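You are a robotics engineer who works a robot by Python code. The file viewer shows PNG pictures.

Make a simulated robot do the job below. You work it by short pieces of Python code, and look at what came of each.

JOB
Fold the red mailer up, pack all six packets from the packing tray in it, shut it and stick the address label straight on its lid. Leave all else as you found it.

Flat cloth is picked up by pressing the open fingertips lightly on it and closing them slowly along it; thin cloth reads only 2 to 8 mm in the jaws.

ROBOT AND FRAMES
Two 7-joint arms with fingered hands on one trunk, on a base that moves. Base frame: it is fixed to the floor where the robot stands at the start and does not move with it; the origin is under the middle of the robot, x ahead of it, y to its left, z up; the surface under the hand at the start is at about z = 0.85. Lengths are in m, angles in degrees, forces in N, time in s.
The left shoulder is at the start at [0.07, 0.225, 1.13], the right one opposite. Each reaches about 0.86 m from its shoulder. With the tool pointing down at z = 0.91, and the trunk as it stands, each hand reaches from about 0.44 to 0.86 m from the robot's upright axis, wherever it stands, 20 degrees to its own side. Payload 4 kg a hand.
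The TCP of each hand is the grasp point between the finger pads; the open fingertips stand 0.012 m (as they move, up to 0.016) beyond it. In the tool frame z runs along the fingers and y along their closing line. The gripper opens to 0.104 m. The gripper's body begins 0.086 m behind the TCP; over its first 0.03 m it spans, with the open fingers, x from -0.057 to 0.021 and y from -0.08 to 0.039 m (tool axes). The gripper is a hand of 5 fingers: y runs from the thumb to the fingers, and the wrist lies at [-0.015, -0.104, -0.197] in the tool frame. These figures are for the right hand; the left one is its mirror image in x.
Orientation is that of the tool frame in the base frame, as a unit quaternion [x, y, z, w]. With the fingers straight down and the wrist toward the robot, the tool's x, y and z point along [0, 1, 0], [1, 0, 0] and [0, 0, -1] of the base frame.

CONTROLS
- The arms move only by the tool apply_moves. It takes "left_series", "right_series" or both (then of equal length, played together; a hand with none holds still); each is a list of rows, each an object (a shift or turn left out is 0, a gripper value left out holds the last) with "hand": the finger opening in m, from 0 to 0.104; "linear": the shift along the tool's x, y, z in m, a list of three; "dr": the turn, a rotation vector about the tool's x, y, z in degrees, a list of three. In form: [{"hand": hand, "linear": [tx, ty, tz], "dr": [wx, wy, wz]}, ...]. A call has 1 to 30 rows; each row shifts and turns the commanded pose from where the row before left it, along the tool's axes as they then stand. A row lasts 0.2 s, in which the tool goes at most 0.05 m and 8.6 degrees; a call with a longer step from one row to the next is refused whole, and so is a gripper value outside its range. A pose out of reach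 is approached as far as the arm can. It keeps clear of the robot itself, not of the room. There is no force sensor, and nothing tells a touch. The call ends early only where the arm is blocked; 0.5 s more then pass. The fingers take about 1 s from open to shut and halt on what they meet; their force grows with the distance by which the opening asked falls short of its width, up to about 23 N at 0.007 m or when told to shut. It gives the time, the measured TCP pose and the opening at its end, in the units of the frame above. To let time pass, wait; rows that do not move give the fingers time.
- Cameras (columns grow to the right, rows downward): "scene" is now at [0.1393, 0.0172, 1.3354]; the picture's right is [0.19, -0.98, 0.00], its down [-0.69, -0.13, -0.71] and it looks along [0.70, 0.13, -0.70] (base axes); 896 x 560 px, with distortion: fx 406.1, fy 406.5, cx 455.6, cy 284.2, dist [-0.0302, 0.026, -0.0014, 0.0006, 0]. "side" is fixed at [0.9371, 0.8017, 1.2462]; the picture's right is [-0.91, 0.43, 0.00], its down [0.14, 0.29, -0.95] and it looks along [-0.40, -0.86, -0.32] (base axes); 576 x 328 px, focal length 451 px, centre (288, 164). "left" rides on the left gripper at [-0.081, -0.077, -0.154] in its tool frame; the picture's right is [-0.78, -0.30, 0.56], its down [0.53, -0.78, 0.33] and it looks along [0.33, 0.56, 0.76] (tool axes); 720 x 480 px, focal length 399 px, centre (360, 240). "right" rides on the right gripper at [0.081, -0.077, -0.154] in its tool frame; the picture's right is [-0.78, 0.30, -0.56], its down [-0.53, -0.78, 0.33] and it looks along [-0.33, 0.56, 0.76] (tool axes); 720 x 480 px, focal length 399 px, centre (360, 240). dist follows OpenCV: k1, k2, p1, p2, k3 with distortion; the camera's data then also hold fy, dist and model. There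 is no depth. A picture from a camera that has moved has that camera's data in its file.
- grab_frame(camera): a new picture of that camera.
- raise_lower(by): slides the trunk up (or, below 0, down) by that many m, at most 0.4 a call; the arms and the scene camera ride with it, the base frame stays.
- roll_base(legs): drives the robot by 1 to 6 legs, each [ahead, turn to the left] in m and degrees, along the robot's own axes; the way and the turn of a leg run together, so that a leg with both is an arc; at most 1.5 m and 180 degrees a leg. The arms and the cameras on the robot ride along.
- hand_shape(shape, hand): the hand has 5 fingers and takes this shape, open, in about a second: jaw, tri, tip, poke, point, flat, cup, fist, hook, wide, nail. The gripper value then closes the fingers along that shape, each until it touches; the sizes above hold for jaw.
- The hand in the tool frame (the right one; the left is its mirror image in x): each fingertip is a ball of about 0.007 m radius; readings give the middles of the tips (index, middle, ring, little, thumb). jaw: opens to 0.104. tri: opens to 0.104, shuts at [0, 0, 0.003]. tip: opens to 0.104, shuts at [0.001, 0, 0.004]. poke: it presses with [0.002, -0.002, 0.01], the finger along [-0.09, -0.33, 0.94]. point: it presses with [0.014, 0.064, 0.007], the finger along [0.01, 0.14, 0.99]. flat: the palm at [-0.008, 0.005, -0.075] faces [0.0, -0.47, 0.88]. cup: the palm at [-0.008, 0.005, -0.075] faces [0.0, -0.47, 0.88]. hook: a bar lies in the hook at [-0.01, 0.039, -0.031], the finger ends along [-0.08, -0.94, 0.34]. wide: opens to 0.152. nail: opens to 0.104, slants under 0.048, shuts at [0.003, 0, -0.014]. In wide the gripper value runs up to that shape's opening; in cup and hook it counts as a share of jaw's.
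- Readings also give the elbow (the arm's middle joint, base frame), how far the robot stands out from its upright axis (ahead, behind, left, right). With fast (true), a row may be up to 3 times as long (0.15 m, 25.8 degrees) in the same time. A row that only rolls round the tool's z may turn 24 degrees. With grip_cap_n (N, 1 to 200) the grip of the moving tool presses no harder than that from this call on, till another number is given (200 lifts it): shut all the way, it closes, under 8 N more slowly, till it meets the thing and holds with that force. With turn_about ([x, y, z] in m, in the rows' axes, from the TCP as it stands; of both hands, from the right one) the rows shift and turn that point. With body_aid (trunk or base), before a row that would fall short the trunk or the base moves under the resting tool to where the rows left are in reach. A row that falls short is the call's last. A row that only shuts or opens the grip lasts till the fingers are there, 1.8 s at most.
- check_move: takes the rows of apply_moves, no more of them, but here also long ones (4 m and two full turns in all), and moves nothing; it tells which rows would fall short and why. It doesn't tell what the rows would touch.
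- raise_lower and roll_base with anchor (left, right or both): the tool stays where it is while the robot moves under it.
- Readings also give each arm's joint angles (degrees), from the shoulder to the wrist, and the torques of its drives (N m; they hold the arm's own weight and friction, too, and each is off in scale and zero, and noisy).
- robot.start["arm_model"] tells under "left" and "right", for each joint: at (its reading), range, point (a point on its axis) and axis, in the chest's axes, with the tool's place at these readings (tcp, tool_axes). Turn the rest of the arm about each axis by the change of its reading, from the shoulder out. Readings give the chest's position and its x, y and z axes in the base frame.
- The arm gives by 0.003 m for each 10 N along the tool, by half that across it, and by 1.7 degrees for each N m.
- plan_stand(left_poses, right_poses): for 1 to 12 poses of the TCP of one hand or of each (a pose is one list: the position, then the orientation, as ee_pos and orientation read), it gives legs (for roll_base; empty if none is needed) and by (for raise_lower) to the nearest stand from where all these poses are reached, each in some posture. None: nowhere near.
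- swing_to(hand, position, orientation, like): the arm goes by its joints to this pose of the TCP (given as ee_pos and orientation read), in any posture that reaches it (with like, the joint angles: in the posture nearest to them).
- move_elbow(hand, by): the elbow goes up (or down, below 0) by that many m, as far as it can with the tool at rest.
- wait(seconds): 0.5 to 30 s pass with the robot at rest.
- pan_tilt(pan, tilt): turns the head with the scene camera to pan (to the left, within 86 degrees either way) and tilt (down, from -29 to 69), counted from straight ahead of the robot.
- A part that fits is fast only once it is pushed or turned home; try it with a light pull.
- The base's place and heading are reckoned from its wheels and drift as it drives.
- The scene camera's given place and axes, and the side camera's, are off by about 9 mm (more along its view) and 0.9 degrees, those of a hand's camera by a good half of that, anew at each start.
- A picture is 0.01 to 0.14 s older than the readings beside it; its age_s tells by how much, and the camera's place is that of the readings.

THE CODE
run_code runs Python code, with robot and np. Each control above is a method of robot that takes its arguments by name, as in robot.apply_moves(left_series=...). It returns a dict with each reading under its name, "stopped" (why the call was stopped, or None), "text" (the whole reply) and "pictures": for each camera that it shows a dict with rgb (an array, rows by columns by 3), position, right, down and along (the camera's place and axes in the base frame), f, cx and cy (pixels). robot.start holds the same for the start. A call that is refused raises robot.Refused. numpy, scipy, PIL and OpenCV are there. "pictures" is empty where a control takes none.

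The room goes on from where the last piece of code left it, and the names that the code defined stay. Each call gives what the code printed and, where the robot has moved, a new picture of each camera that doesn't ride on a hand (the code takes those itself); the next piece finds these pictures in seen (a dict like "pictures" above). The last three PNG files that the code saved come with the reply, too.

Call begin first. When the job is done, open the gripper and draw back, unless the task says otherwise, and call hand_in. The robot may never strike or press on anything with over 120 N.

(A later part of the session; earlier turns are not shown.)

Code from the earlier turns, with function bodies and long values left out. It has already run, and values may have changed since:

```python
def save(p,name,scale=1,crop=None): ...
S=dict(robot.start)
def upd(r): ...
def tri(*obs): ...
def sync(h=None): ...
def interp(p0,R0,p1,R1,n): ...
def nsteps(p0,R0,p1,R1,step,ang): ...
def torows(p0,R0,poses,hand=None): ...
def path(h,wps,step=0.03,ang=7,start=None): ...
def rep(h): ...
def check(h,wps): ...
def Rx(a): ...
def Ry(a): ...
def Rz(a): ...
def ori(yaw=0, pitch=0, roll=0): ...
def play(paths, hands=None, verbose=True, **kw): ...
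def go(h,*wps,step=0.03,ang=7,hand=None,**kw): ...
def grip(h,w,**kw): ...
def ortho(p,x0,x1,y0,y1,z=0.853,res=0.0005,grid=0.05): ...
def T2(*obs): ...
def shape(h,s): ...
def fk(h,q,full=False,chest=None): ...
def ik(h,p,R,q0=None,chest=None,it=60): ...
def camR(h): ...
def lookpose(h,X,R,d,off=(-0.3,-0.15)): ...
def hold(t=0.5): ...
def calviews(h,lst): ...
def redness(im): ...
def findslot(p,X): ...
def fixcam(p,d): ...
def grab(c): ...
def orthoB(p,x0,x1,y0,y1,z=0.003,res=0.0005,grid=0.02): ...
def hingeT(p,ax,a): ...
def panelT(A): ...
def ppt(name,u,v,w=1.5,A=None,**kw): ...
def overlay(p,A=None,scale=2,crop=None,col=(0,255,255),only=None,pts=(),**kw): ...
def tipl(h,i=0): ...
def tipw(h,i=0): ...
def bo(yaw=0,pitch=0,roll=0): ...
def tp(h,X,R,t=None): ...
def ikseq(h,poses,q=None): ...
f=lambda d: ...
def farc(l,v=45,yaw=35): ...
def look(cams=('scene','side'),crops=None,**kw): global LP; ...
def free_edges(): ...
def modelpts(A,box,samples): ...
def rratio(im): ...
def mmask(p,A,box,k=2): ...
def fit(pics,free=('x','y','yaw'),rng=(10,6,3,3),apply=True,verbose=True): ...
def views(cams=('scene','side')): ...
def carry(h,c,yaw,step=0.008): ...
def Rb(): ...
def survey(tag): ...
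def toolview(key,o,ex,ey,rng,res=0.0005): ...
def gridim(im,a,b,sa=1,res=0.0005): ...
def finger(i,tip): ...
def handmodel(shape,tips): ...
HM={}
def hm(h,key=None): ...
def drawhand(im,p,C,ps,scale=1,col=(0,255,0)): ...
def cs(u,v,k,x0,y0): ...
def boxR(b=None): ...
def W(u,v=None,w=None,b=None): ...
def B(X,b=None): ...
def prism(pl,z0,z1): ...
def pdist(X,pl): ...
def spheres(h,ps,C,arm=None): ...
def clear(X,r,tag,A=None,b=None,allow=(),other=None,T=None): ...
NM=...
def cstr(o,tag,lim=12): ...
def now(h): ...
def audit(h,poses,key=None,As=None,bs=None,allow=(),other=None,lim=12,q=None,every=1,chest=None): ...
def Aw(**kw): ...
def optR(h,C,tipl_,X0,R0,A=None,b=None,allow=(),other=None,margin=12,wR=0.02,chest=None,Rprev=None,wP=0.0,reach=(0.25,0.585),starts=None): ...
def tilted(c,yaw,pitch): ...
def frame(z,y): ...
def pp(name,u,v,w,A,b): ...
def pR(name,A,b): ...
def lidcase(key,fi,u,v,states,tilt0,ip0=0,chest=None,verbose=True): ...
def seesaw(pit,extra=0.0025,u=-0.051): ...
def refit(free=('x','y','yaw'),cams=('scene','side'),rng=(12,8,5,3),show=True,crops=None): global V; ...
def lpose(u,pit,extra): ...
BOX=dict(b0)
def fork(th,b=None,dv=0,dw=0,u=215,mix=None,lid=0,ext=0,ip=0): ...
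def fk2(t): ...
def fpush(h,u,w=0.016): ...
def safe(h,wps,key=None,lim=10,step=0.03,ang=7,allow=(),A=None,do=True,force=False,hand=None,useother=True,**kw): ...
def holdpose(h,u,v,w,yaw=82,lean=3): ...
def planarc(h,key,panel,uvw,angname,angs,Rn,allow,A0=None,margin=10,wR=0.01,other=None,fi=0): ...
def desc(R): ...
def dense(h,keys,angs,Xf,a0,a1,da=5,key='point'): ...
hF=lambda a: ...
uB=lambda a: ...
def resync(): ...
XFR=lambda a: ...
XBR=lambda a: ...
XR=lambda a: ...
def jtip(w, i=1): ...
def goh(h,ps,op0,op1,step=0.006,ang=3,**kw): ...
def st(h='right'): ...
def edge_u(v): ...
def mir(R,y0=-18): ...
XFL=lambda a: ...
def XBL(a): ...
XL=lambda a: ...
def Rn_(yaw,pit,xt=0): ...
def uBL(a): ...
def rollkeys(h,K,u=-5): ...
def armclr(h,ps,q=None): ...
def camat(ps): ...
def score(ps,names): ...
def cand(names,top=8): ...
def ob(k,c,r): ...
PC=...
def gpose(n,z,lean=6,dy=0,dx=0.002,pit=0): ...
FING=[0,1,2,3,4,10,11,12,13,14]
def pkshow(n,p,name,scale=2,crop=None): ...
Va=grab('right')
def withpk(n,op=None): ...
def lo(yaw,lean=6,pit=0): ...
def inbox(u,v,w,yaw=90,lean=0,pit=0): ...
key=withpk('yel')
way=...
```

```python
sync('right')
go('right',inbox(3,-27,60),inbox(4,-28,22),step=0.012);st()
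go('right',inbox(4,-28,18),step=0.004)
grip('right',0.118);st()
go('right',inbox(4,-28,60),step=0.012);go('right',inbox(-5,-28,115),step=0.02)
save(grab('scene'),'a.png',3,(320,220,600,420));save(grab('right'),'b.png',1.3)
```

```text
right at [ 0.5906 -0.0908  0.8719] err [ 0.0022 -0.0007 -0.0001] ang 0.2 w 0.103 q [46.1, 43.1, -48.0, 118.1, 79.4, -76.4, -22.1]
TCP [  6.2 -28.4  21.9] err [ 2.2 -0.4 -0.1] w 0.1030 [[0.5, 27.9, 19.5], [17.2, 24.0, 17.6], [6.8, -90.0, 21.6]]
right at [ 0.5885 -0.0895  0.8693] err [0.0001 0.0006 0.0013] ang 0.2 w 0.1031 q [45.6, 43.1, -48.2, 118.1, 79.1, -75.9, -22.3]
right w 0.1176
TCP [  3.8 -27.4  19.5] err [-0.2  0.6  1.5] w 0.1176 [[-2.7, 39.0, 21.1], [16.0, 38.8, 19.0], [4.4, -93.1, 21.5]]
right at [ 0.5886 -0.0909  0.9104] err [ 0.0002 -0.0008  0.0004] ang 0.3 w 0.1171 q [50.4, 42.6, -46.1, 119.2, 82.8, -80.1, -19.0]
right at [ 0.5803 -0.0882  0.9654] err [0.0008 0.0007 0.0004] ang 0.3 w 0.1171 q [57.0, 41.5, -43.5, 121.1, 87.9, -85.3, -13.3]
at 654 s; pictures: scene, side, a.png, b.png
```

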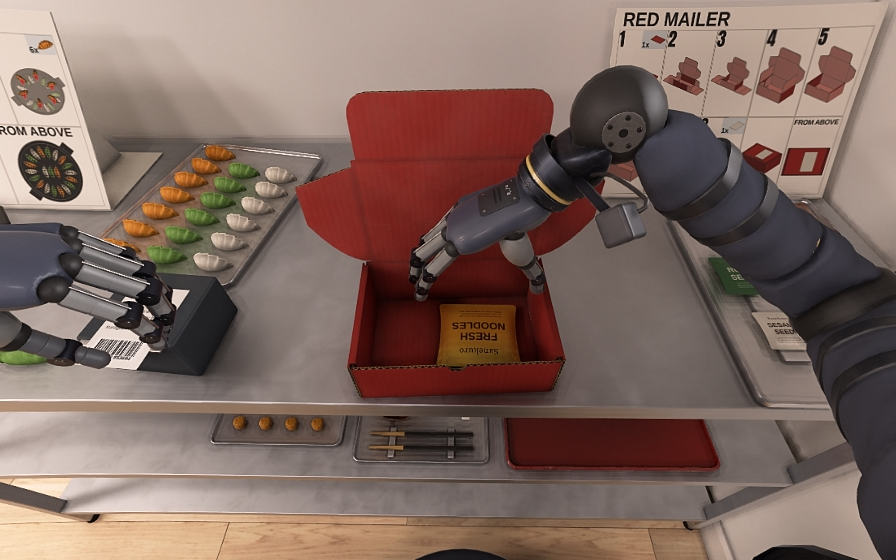

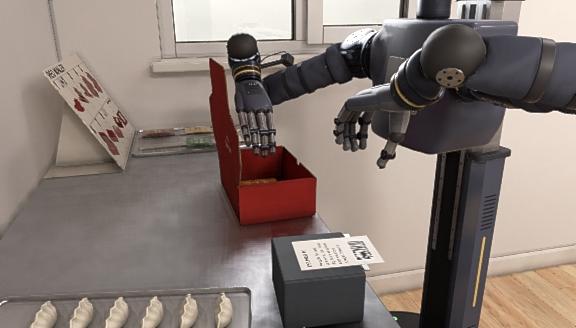

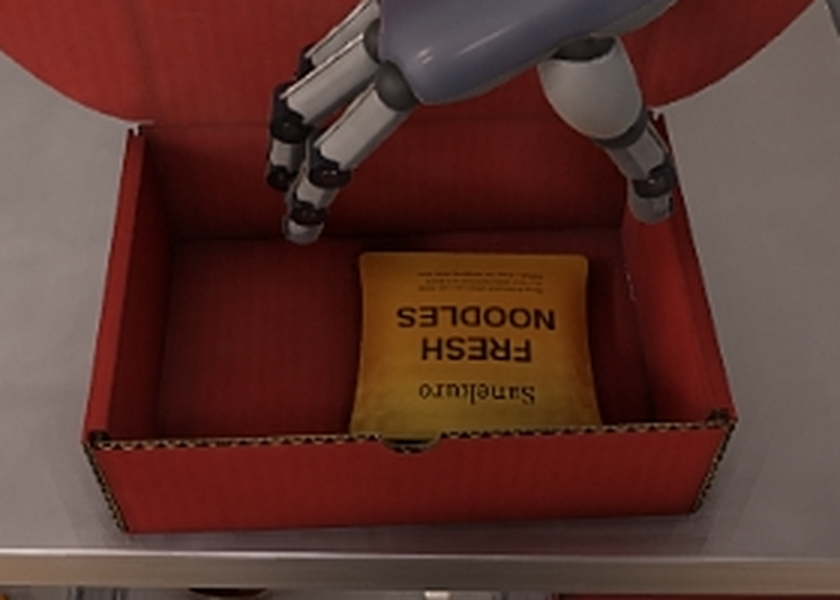

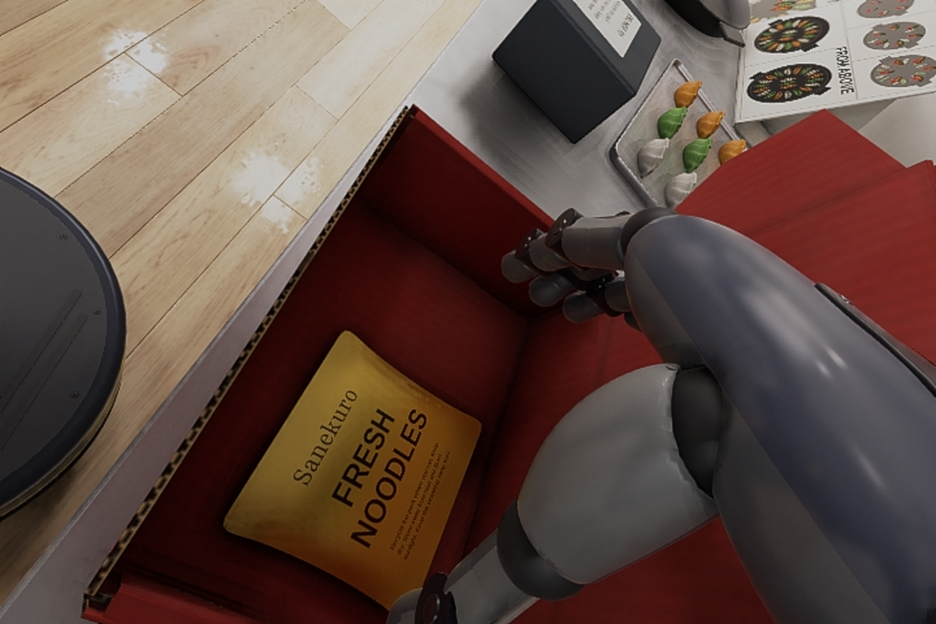

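```python
shape('right','jaw');grip('right',0.084);sync('right')
back=[inbox(-10,-50,125,80,1),(np.array([0.55,-0.27,0.98]),lo(35,4,2)),(np.array([0.62,-0.40,0.96]),lo(-20,6,3)),(np.array([0.68,-0.52,0.925]),lo(-75,6,3))]
safe('right',back+[gpose('brn',0.905,dy=0.04,dx=0.006),gpose('brn',0.895,dx=0.006)],('jaw',0.084),lim=10,step=0.035,ang=8,allow=[('tray',FING)])
print(S['right_elbow'])
pkshow('brn',grab('right'),'a.png',1.6)
```

```text
right w 0.0837
right clear: WR/lit:15@0.23 lid/lit:19@0.15 
right at [ 0.7126 -0.681   0.893 ] err [-0.0013 -0.001  -0.002 ] ang 0.3 w 0.0837 q [56.6, 56.0, -33.1, 55.8, 22.1, -93.8, 85.8]
[0.4028, -0.4915, 1.0372]
at 661 s; pictures: scene, side, a.png
```

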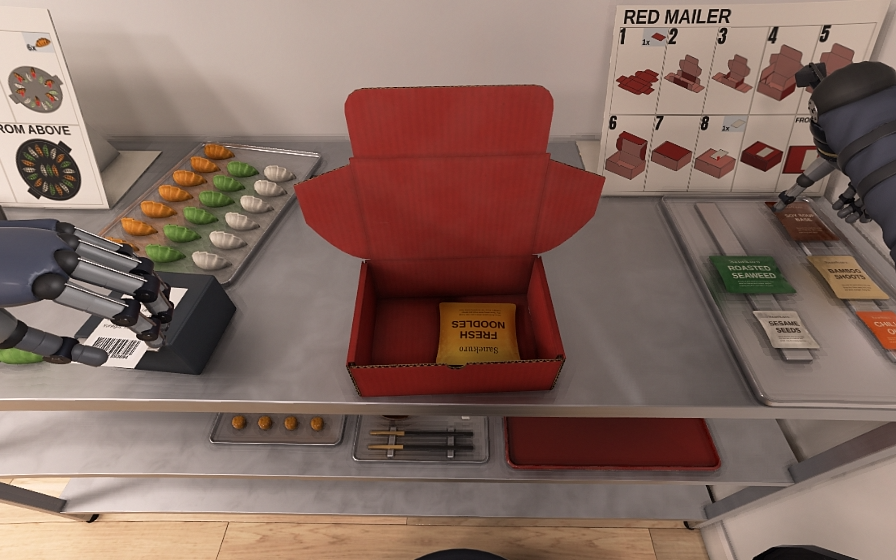

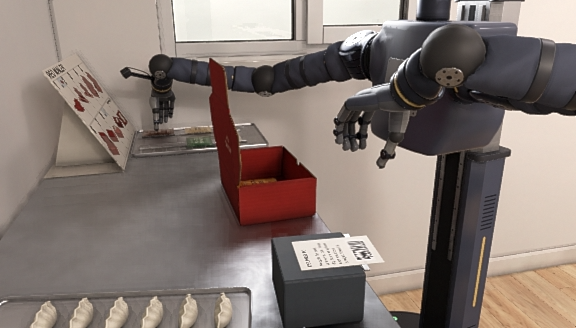

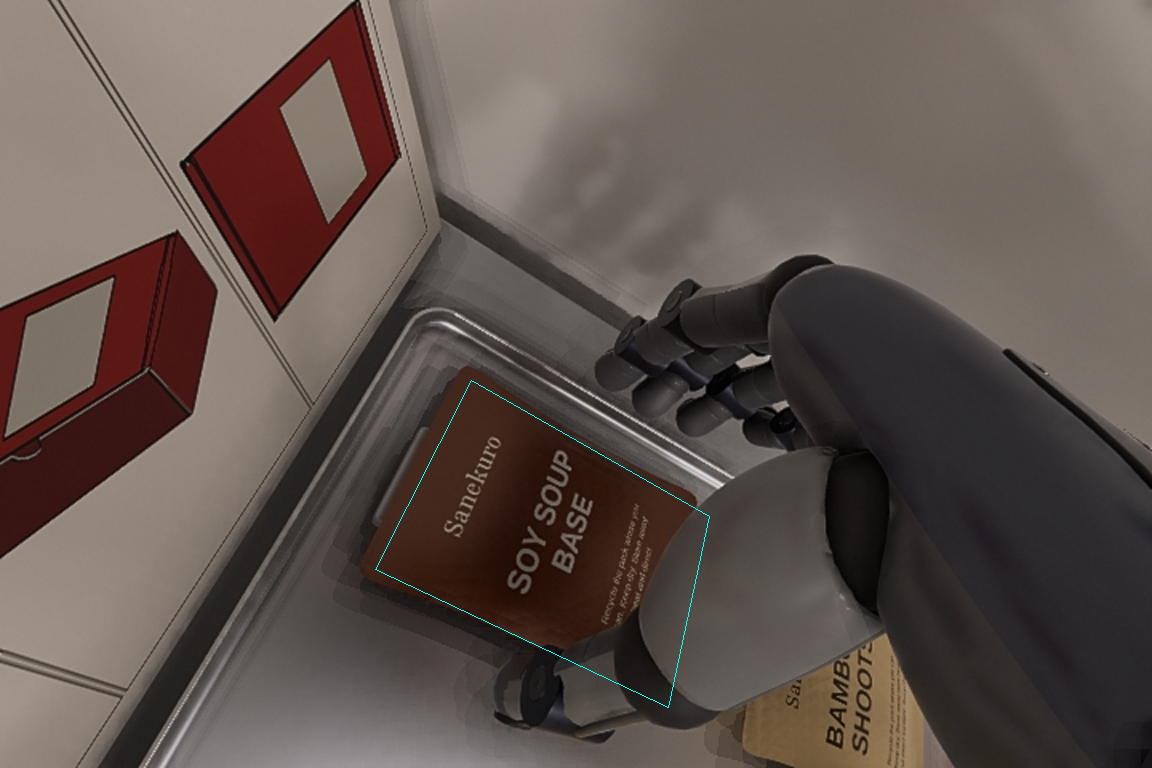

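```python
def pick(n,z,dx=0.006,dy=0.0,cap=6,zl=0.897):
    sync('right')
    go('right',gpose(n,z+0.018,dy=dy,dx=dx),step=0.01,verbose=False);go('right',gpose(n,z,dy=dy,dx=dx),step=0.005)
    print([tipw('right',i).round(4) for i in (0,1,2,4)])
    grip('right',0.0,grip_cap_n=cap);hold(0.8);rep('right')
    print([tipw('right',i).round(4) for i in (0,1,2,4)])
    pkshow(n,grab('right'),'a.png',1.3)
    go('right',gpose(n,z+0.01,dy=dy,dx=dx),step=0.003,verbose=False);go('right',gpose(n,zl,dy=dy,dx=dx),step=0.007)
    save(grab('right'),'b.png',1.3);save(grab('side'),'c.png',6,(120,60,290,170))
PC['brn']['c']=(PC['brn']['c'][0]+0.003,PC['brn']['c'][1]-0.001)
pick('brn',0.865,dy=0.002)
```

```text
right at [ 0.7185 -0.6786  0.8666] err [0.0012 0.0004 0.0016] ang 0.1 w 0.0835 q [54.7, 54.3, -33.2, 53.8, 21.2, -90.9, 87.5]
[array([ 0.7153, -0.7275,  0.8624]), array([ 0.6992, -0.7249,  0.8615]), array([ 0.6819, -0.7219,  0.8641]), array([ 0.7282, -0.6295,  0.8632])]
right w 0.0722
right at [ 0.7177 -0.6779  0.8667] err [0.0004 0.0011 0.0017] ang 0.1 w 0.0668 q [54.7, 54.4, -33.3, 53.8, 21.2, -91.0, 87.5]
[array([ 0.7166, -0.7187,  0.8632]), array([ 0.6994, -0.7136,  0.8618]), array([ 0.683 , -0.7116,  0.8643]), array([ 0.727 , -0.6368,  0.8646])]
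right at [ 0.7191 -0.6784  0.8983] err [0.0018 0.0006 0.0013] ang 0.2 w 0.0663 q [57.7, 54.9, -32.8, 55.0, 20.8, -94.3, 85.4]
at 668 s; pictures: scene, side, a.png, b.png, c.png
```

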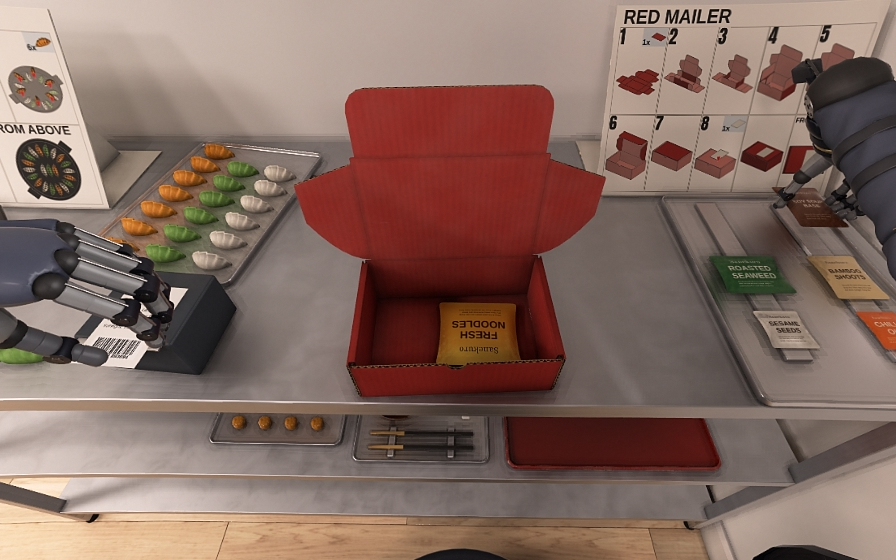

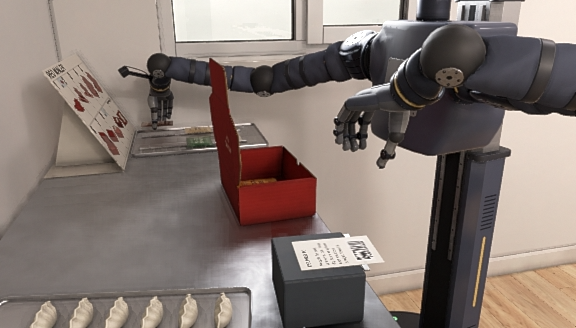

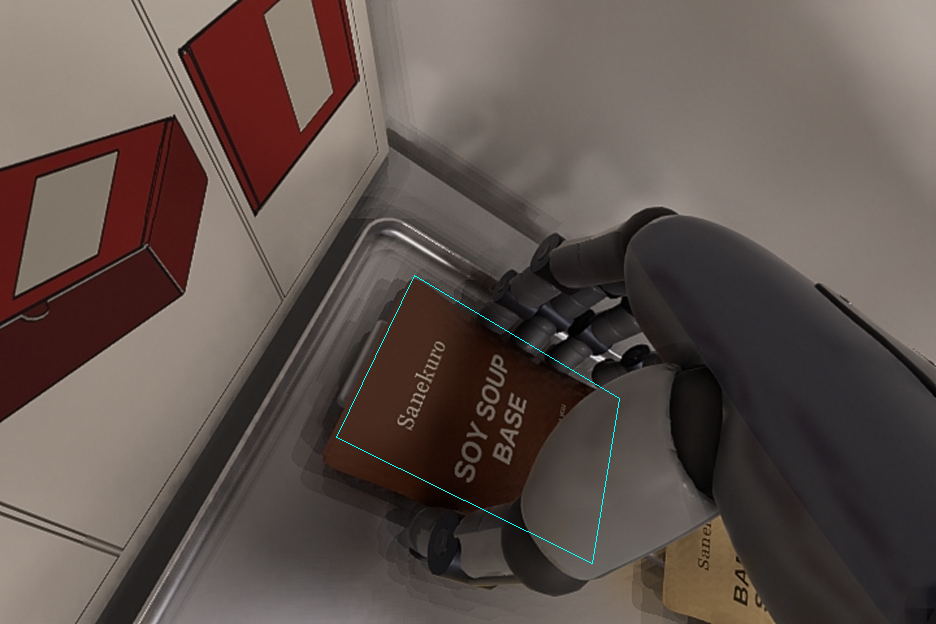

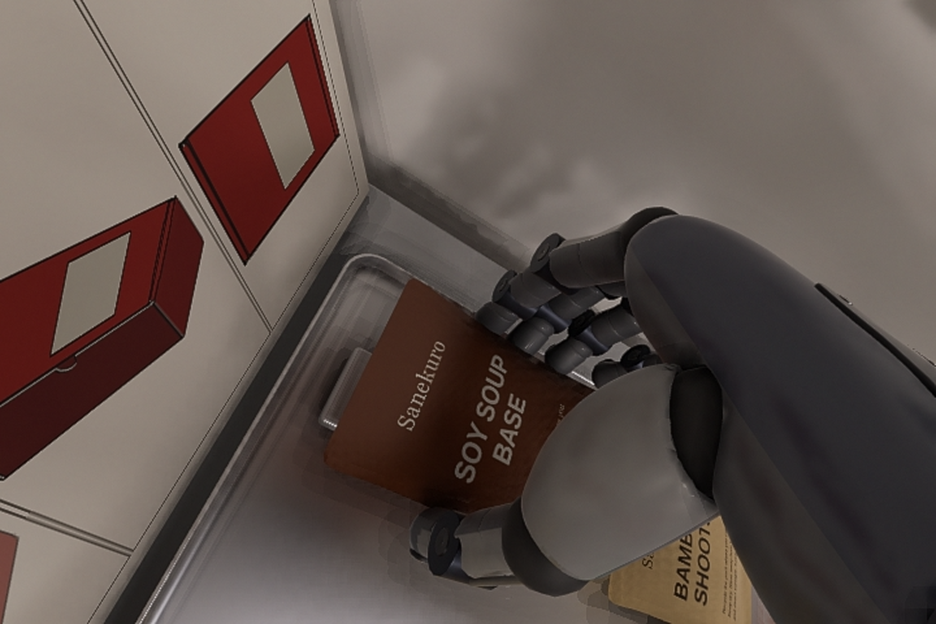

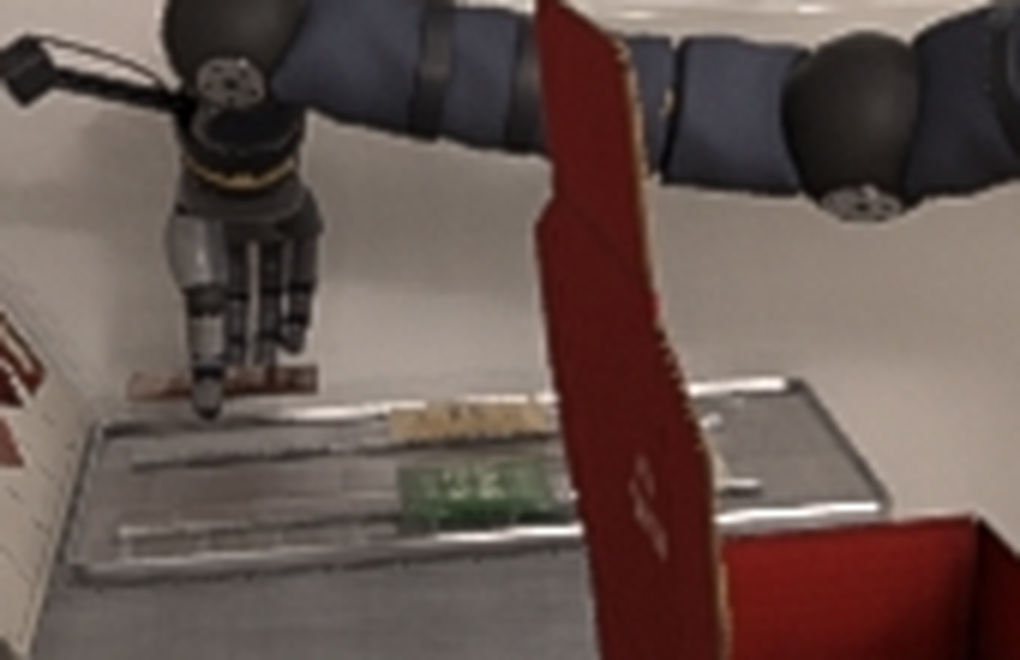

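```python
key=withpk('brn',0.068)
way=[gpose('brn',0.905,dy=0.08),(np.array([0.69,-0.51,0.925]),lo(-75,6,3)),(np.array([0.62,-0.40,0.96]),lo(-20,6,3)),(np.array([0.545,-0.27,0.98]),lo(35,4,2)),inbox(-14,-50,125,80,1),inbox(0,45,110,90,0)]
safe('right',way,key,lim=10,step=0.025,ang=6,allow=[('tray',FING+[25])])
audit('right',[inbox(0,45,60),inbox(0,46,30),inbox(0,44,26,pit=-7)],('jaw',0.08),lim=20)
save(grab('right'),'b.png',1.3)
```

```text
right clear:  
right at [ 0.593  -0.0187  0.9613] err [-0.0015 -0.0015  0.0013] ang 0.3 w 0.0661 q [60.1, 28.6, -48.2, 115.6, 79.8, -86.7, -7.7]
0 [ 0.594 -0.017  0.91 ]  [ 54  30 -51 115  75 -82 -12] L3/midP:-2 L2/midP:-2 BL/midP:5 L/midP:5 FL/midP:14
1 [ 0.595 -0.016  0.88 ]  [ 51  30 -52 114  73 -79 -14] L3/midP:-6 BL/midP:-2 L2/midP:0 L/midP:1 FL/midP:8 base/idx:16 table/idx:19
2 [ 0.594 -0.018  0.876]  [ 55  28 -56 112  71 -85 -11] L3/midP:-8 BL/midP:-4 L/midP:-1 L2/midP:3 FL/midP:6 base/idx:7 table/idx:10
at 677 s; pictures: scene, side, b.png
```

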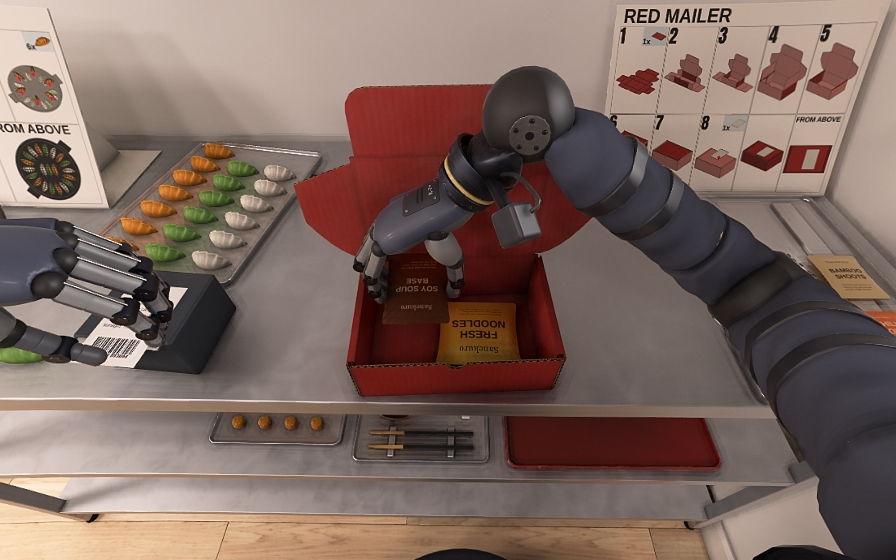

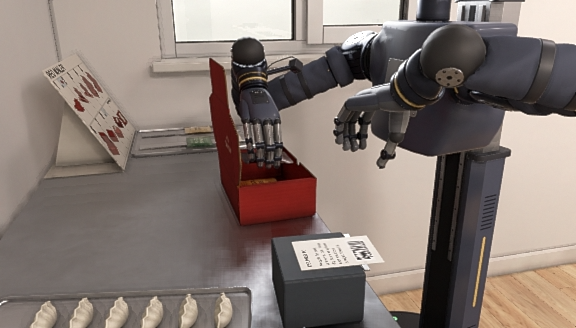

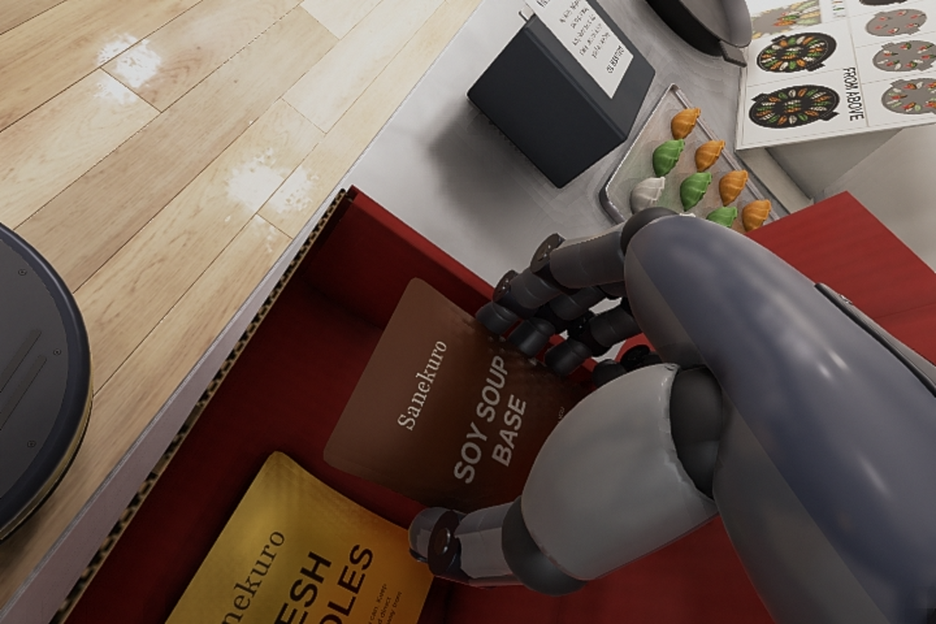

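```python
sync('right')
audit('right',[inbox(0,39,60,pit=5),inbox(0,39,33,pit=5)],('jaw',0.079),lim=20)
go('right',inbox(0,39,100,pit=5),inbox(0,39,33,pit=5),step=0.012);st()
grip('right',0.079);hold(0.5);st()
go('right',inbox(0,37,70,pit=5),step=0.012);go('right',inbox(-8,10,118),step=0.02)
save(grab('scene'),'a.png',3,(320,220,600,420));save(grab('right'),'b.png',1.3)
```

```text
0 [ 0.594 -0.023  0.91 ]  [ 50  33 -48 117  77 -78 -15] L2/midP:8 L3/midP:8 BL/midP:14 L/midP:15
1 [ 0.594 -0.023  0.883]  [ 47  33 -49 116  75 -75 -17] L3/midP:5 L2/midP:5 BL/midP:10 L/midP:12 FL/midP:15 base/thb:17 tray/arm:19
right at [ 0.5948 -0.0226  0.8837] err [0.0012 0.0006 0.0007] ang 0.6 w 0.066 q [47.7, 33.0, -49.1, 115.8, 74.6, -75.7, -17.2]
TCP [ 1.1 39.7 33.7] err [1.1 0.7 0.7] w 0.0660 [[-4.6, 78.4, 32.1], [11.4, 78.2, 33.1], [1.8, -2.2, 27.7]]
right w 0.0821
TCP [ 1.1 40.9 32.7] err [ 1.1  1.9 -0.3] w 0.0791 [[-5.1, 87.4, 31.8], [12.7, 87.0, 32.5], [2.1, -9.1, 26.8]]
right at [ 0.595  -0.0235  0.9177] err [ 0.0016  0.0017 -0.0023] ang 0.5 w 0.0776 q [51.3, 32.7, -47.2, 116.9, 77.8, -78.8, -14.6]
right at [ 0.5821 -0.0512  0.968 ] err [ 0.0003 -0.0004  0.    ] ang 0.2 w 0.0776 q [58.7, 34.1, -44.9, 119.1, 84.0, -87.3, -9.5]
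at 683 s; pictures: scene, side, a.png, b.png
```

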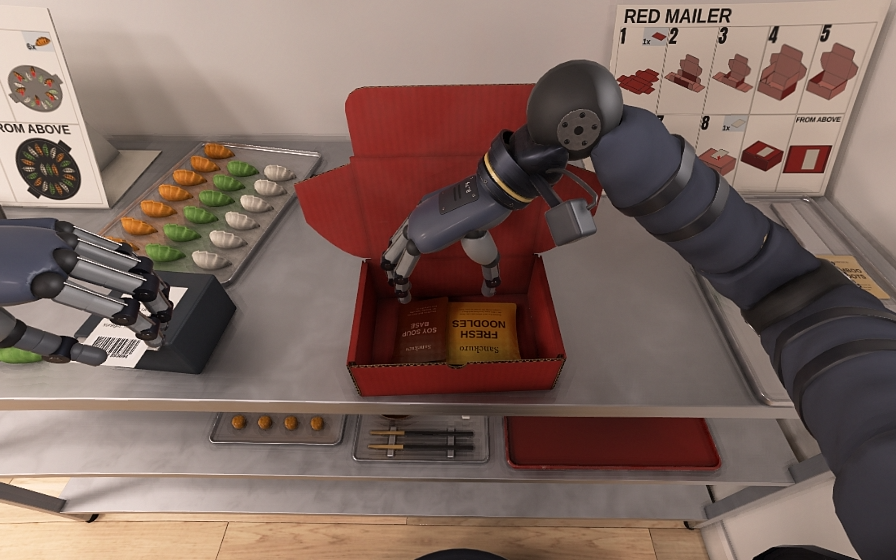

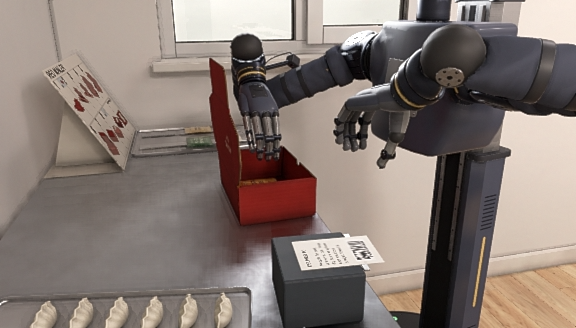

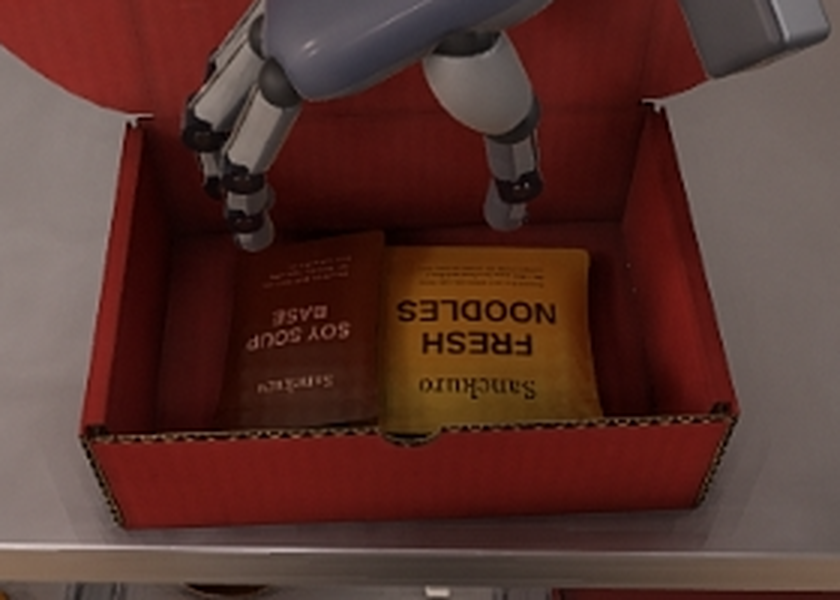

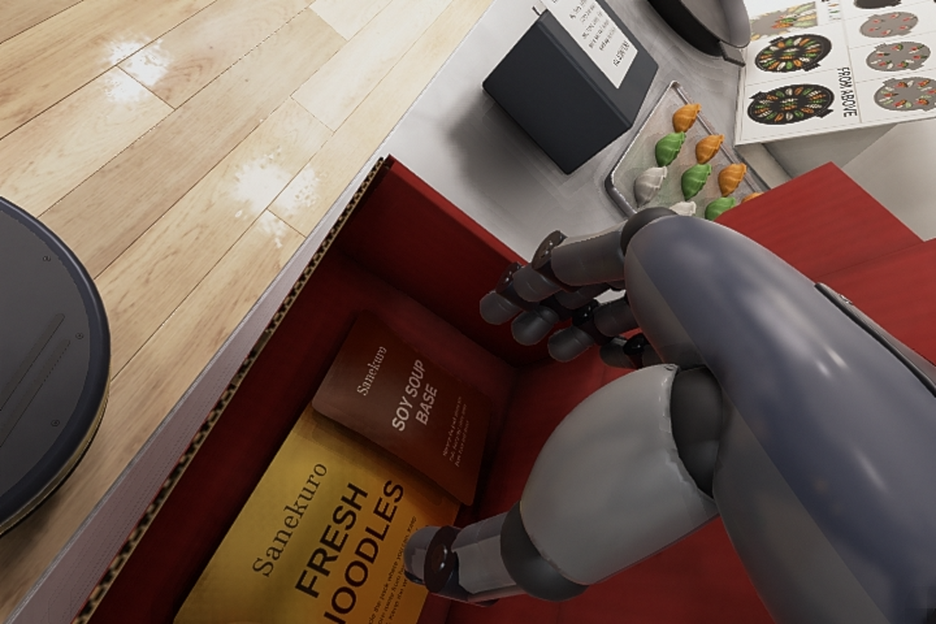

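```python
upd(robot.raise_lower(by=0.07));resync();rep('right');print(S['right_elbow'],S['chest position'])
shape('right','wide');grip('right',0.112);sync('right')
back=[inbox(-14,-50,150,80,1),(np.array([0.55,-0.27,0.99]),lo(35,4,2)),(np.array([0.61,-0.40,0.96]),lo(-20,6,3)),(np.array([0.62,-0.49,0.925]),lo(-75,6,3))]
safe('right',back+[gpose('grn',0.895,dx=0.006)],('jaw',0.104),lim=10,step=0.035,ang=8,allow=[('tray',FING)])
print(S['right_elbow'])
pkshow('grn',grab('right'),'a.png',1.6)
```

```text
right at [ 0.5828 -0.05    1.0376] err [0. 0. 0.] ang 0.0 w 0.0776 q [58.6, 33.9, -44.7, 119.1, 83.9, -87.5, -9.5]
[0.4805, -0.3909, 1.0622] [0.1608, 0.0014, 1.199]
right w 0.1139
right clear: WR/lit:14@0.31 
right at [ 0.6236 -0.5228  0.8974] err [ 0.0032 -0.0009  0.0024] ang 0.4 w 0.1108 q [28.6, 66.6, -32.3, 102.2, 34.7, -108.1, 119.4]
[0.3138, -0.5215, 1.0822]
at 693 s; pictures: scene, side, a.png
```

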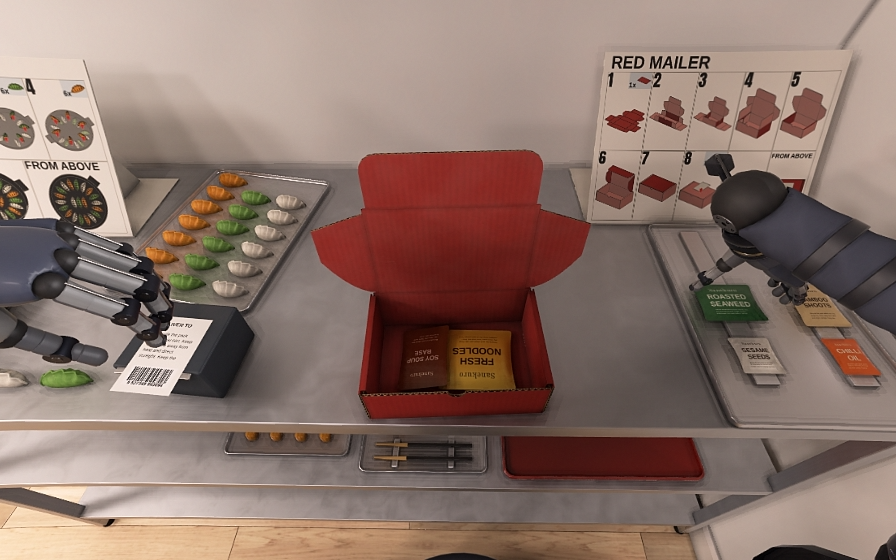

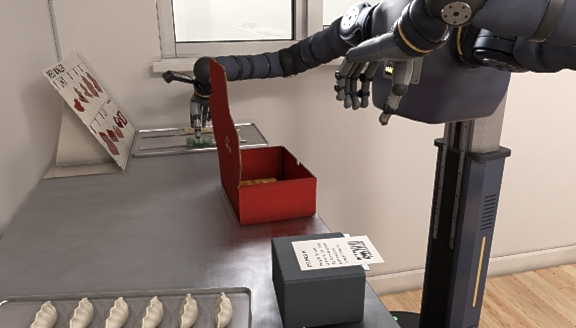

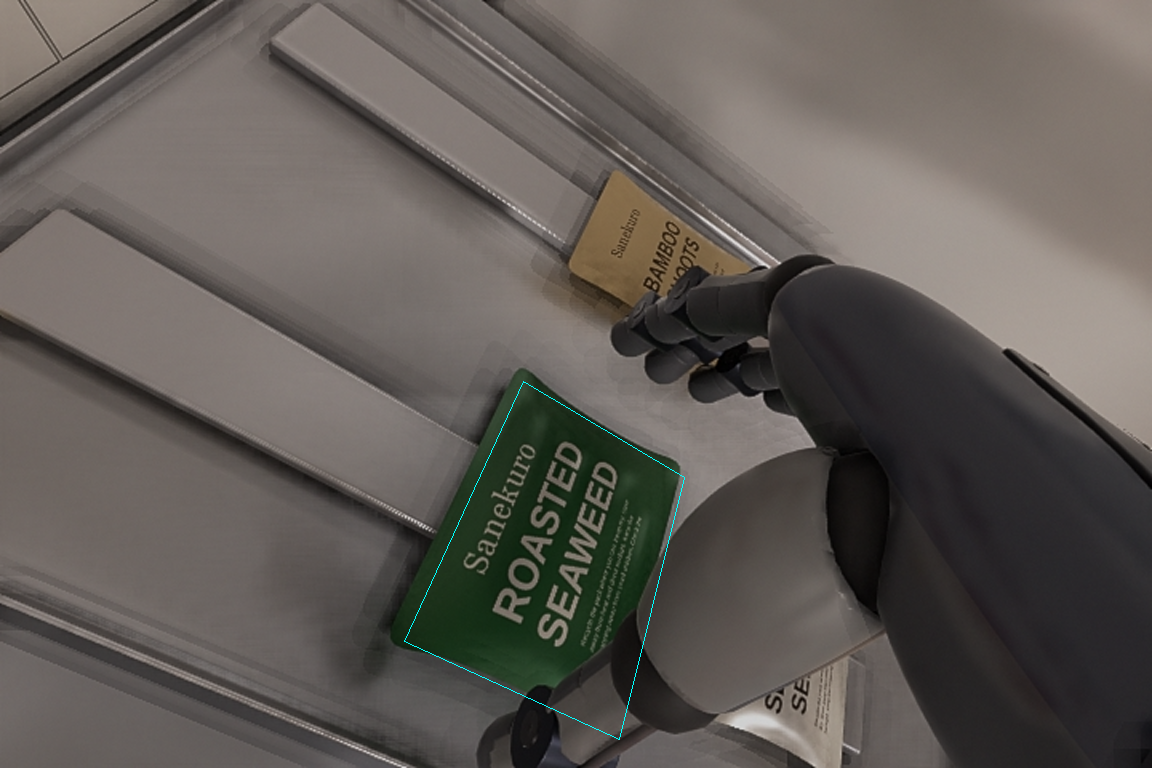

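```python
PC['grn']['c']=(PC['grn']['c'][0]+0.003,PC['grn']['c'][1]-0.001)
pick('grn',0.8625,dx=0.005,dy=-0.002)
```

```text
right at [ 0.6203 -0.5246  0.8647] err [-0.0018  0.0001  0.0022] ang 0.7 w 0.1115 q [26.1, 65.5, -34.6, 100.0, 32.5, -103.9, 122.3]
[array([ 0.6148, -0.5868,  0.866 ]), array([ 0.5984, -0.5846,  0.8622]), array([ 0.5807, -0.5816,  0.8649]), array([ 0.6317, -0.4611,  0.8643])]
right w 0.0951
right at [ 0.6201 -0.5255  0.864 ] err [-0.002  -0.0008  0.0015] ang 1.0 w 0.0968 q [26.2, 65.5, -34.7, 100.0, 32.3, -104.0, 122.2]
[array([ 0.6167, -0.5752,  0.8619]), array([ 0.5986, -0.5836,  0.8617]), array([ 0.5835, -0.5694,  0.8615]), array([ 0.6307, -0.4699,  0.8607])]
right at [ 0.6207 -0.5235  0.8956] err [-0.0014  0.0012 -0.0014] ang 0.3 w 0.0943 q [28.1, 67.0, -32.6, 102.4, 34.9, -107.4, 120.6]
at 699 s; pictures: scene, side, a.png, b.png, c.png
```

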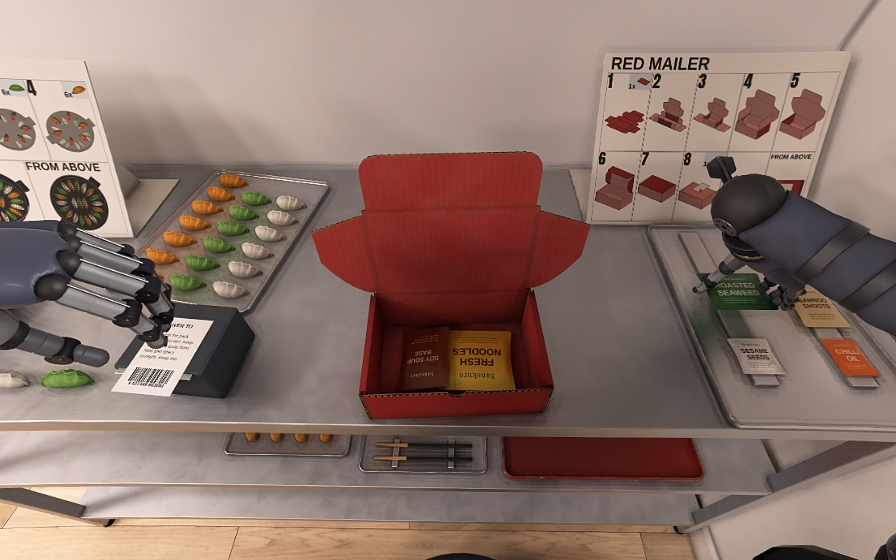

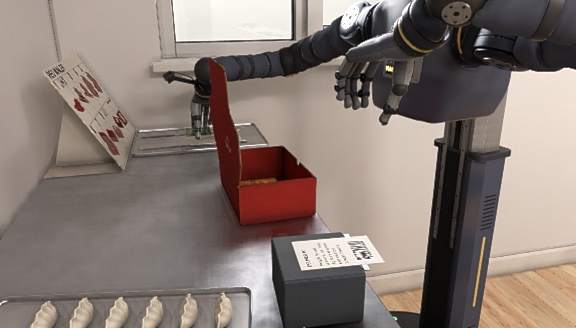

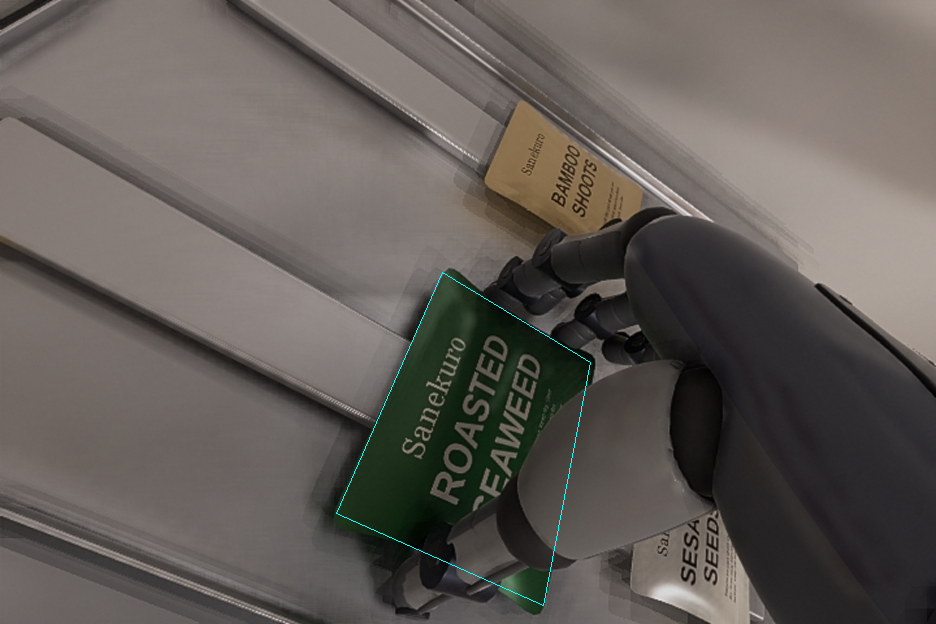

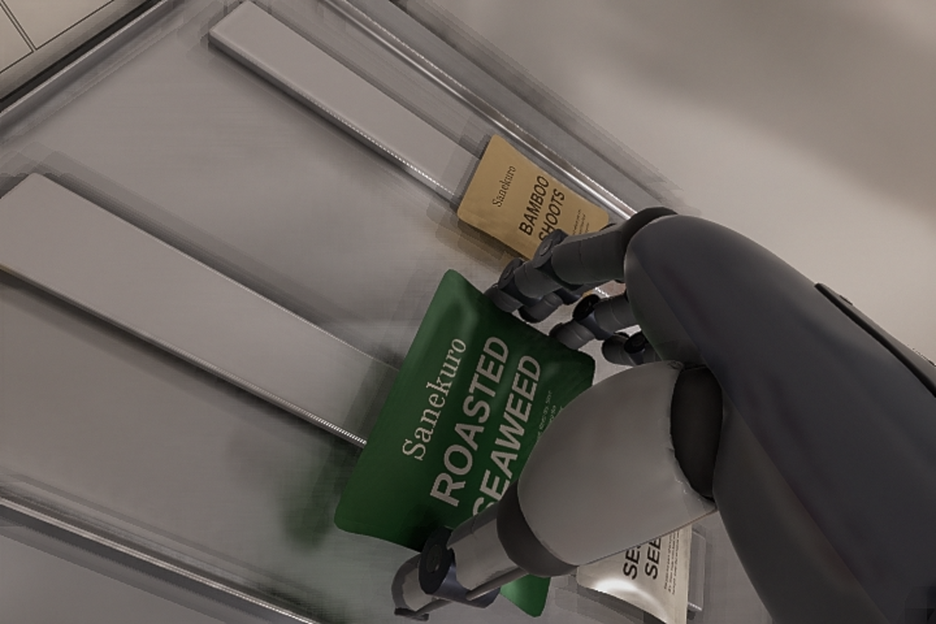

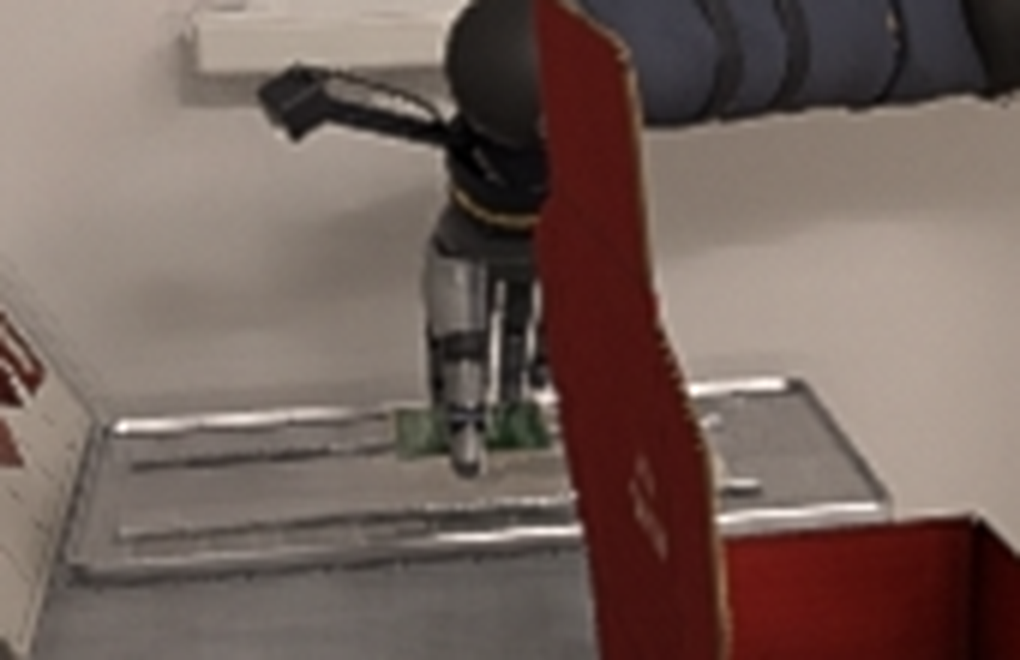

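```python
def place(n,u,v,w,op,yaw=90,pit=0,pre=()):
    key=withpk(n,PC[n]['w'])
    way=list(pre)+[(np.array([0.61,-0.47,0.925]),lo(-75,6,3)),(np.array([0.60,-0.39,0.96]),lo(-20,6,3)),(np.array([0.545,-0.27,0.98]),lo(35,4,2)),inbox(-14,-55,125,80,1),inbox(u,v,110,yaw,0,pit)]
    if safe('right',way,key,lim=8,step=0.025,ang=6,allow=[('tray',FING+[25])]) is False: return
    print(S['right_gripper_width']);save(grab('right'),'c.png',1.0)
    if S['right_gripper_width']<PC[n]['w']-0.015: print('lost?');return
    sync('right')
    audit('right',[inbox(u,v,70,yaw,0,pit),inbox(u,v,w,yaw,0,pit)],('jaw',min(op,0.104)),lim=15)
    go('right',inbox(u,v,w+10,yaw,0,pit),step=0.012,verbose=False);go('right',inbox(u,v,w,yaw,0,pit),step=0.005,verbose=False);st()
    grip('right',op);hold(0.5)
    go('right',inbox(u,v,w+30,yaw,0,pit),step=0.01,verbose=False);go('right',inbox(-8,v*0.6,120),step=0.02)
    save(grab('scene'),'a.png',3,(320,250,600,450));save(grab('right'),'b.png',1.3)
place('grn',2,-31,39,0.11)
```

```text
right clear:  
right at [ 0.5856 -0.0913  0.9568] err [-0.0005  0.0015 -0.0032] ang 0.3 w 0.0958 q [44.0, 39.9, -41.0, 119.7, 78.8, -83.3, -20.7]
0.0958
0 [ 0.586 -0.093  0.92 ]  [ 39  41 -42 118  76 -79 -25] R3/thb:12 R2/thb:14
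1 [ 0.586 -0.093  0.889]  [ 36  41 -44 116  74 -76 -28] R3/thb:12
TCP [  2.9 -32.1  40. ] err [ 0.9 -1.1  1. ] w 0.0958 [[-3.2, 17.4, 36.0], [13.6, 26.3, 35.6], [2.6, -90.1, 38.5]]
right w 0.1094
right at [ 0.5783 -0.0812  0.9701] err [ 0.0005 -0.0021  0.0001] ang 0.4 w 0.1094 q [45.9, 38.6, -41.4, 121.2, 79.1, -84.7, -17.7]
at 714 s; pictures: scene, side, c.png, a.png, b.png
```

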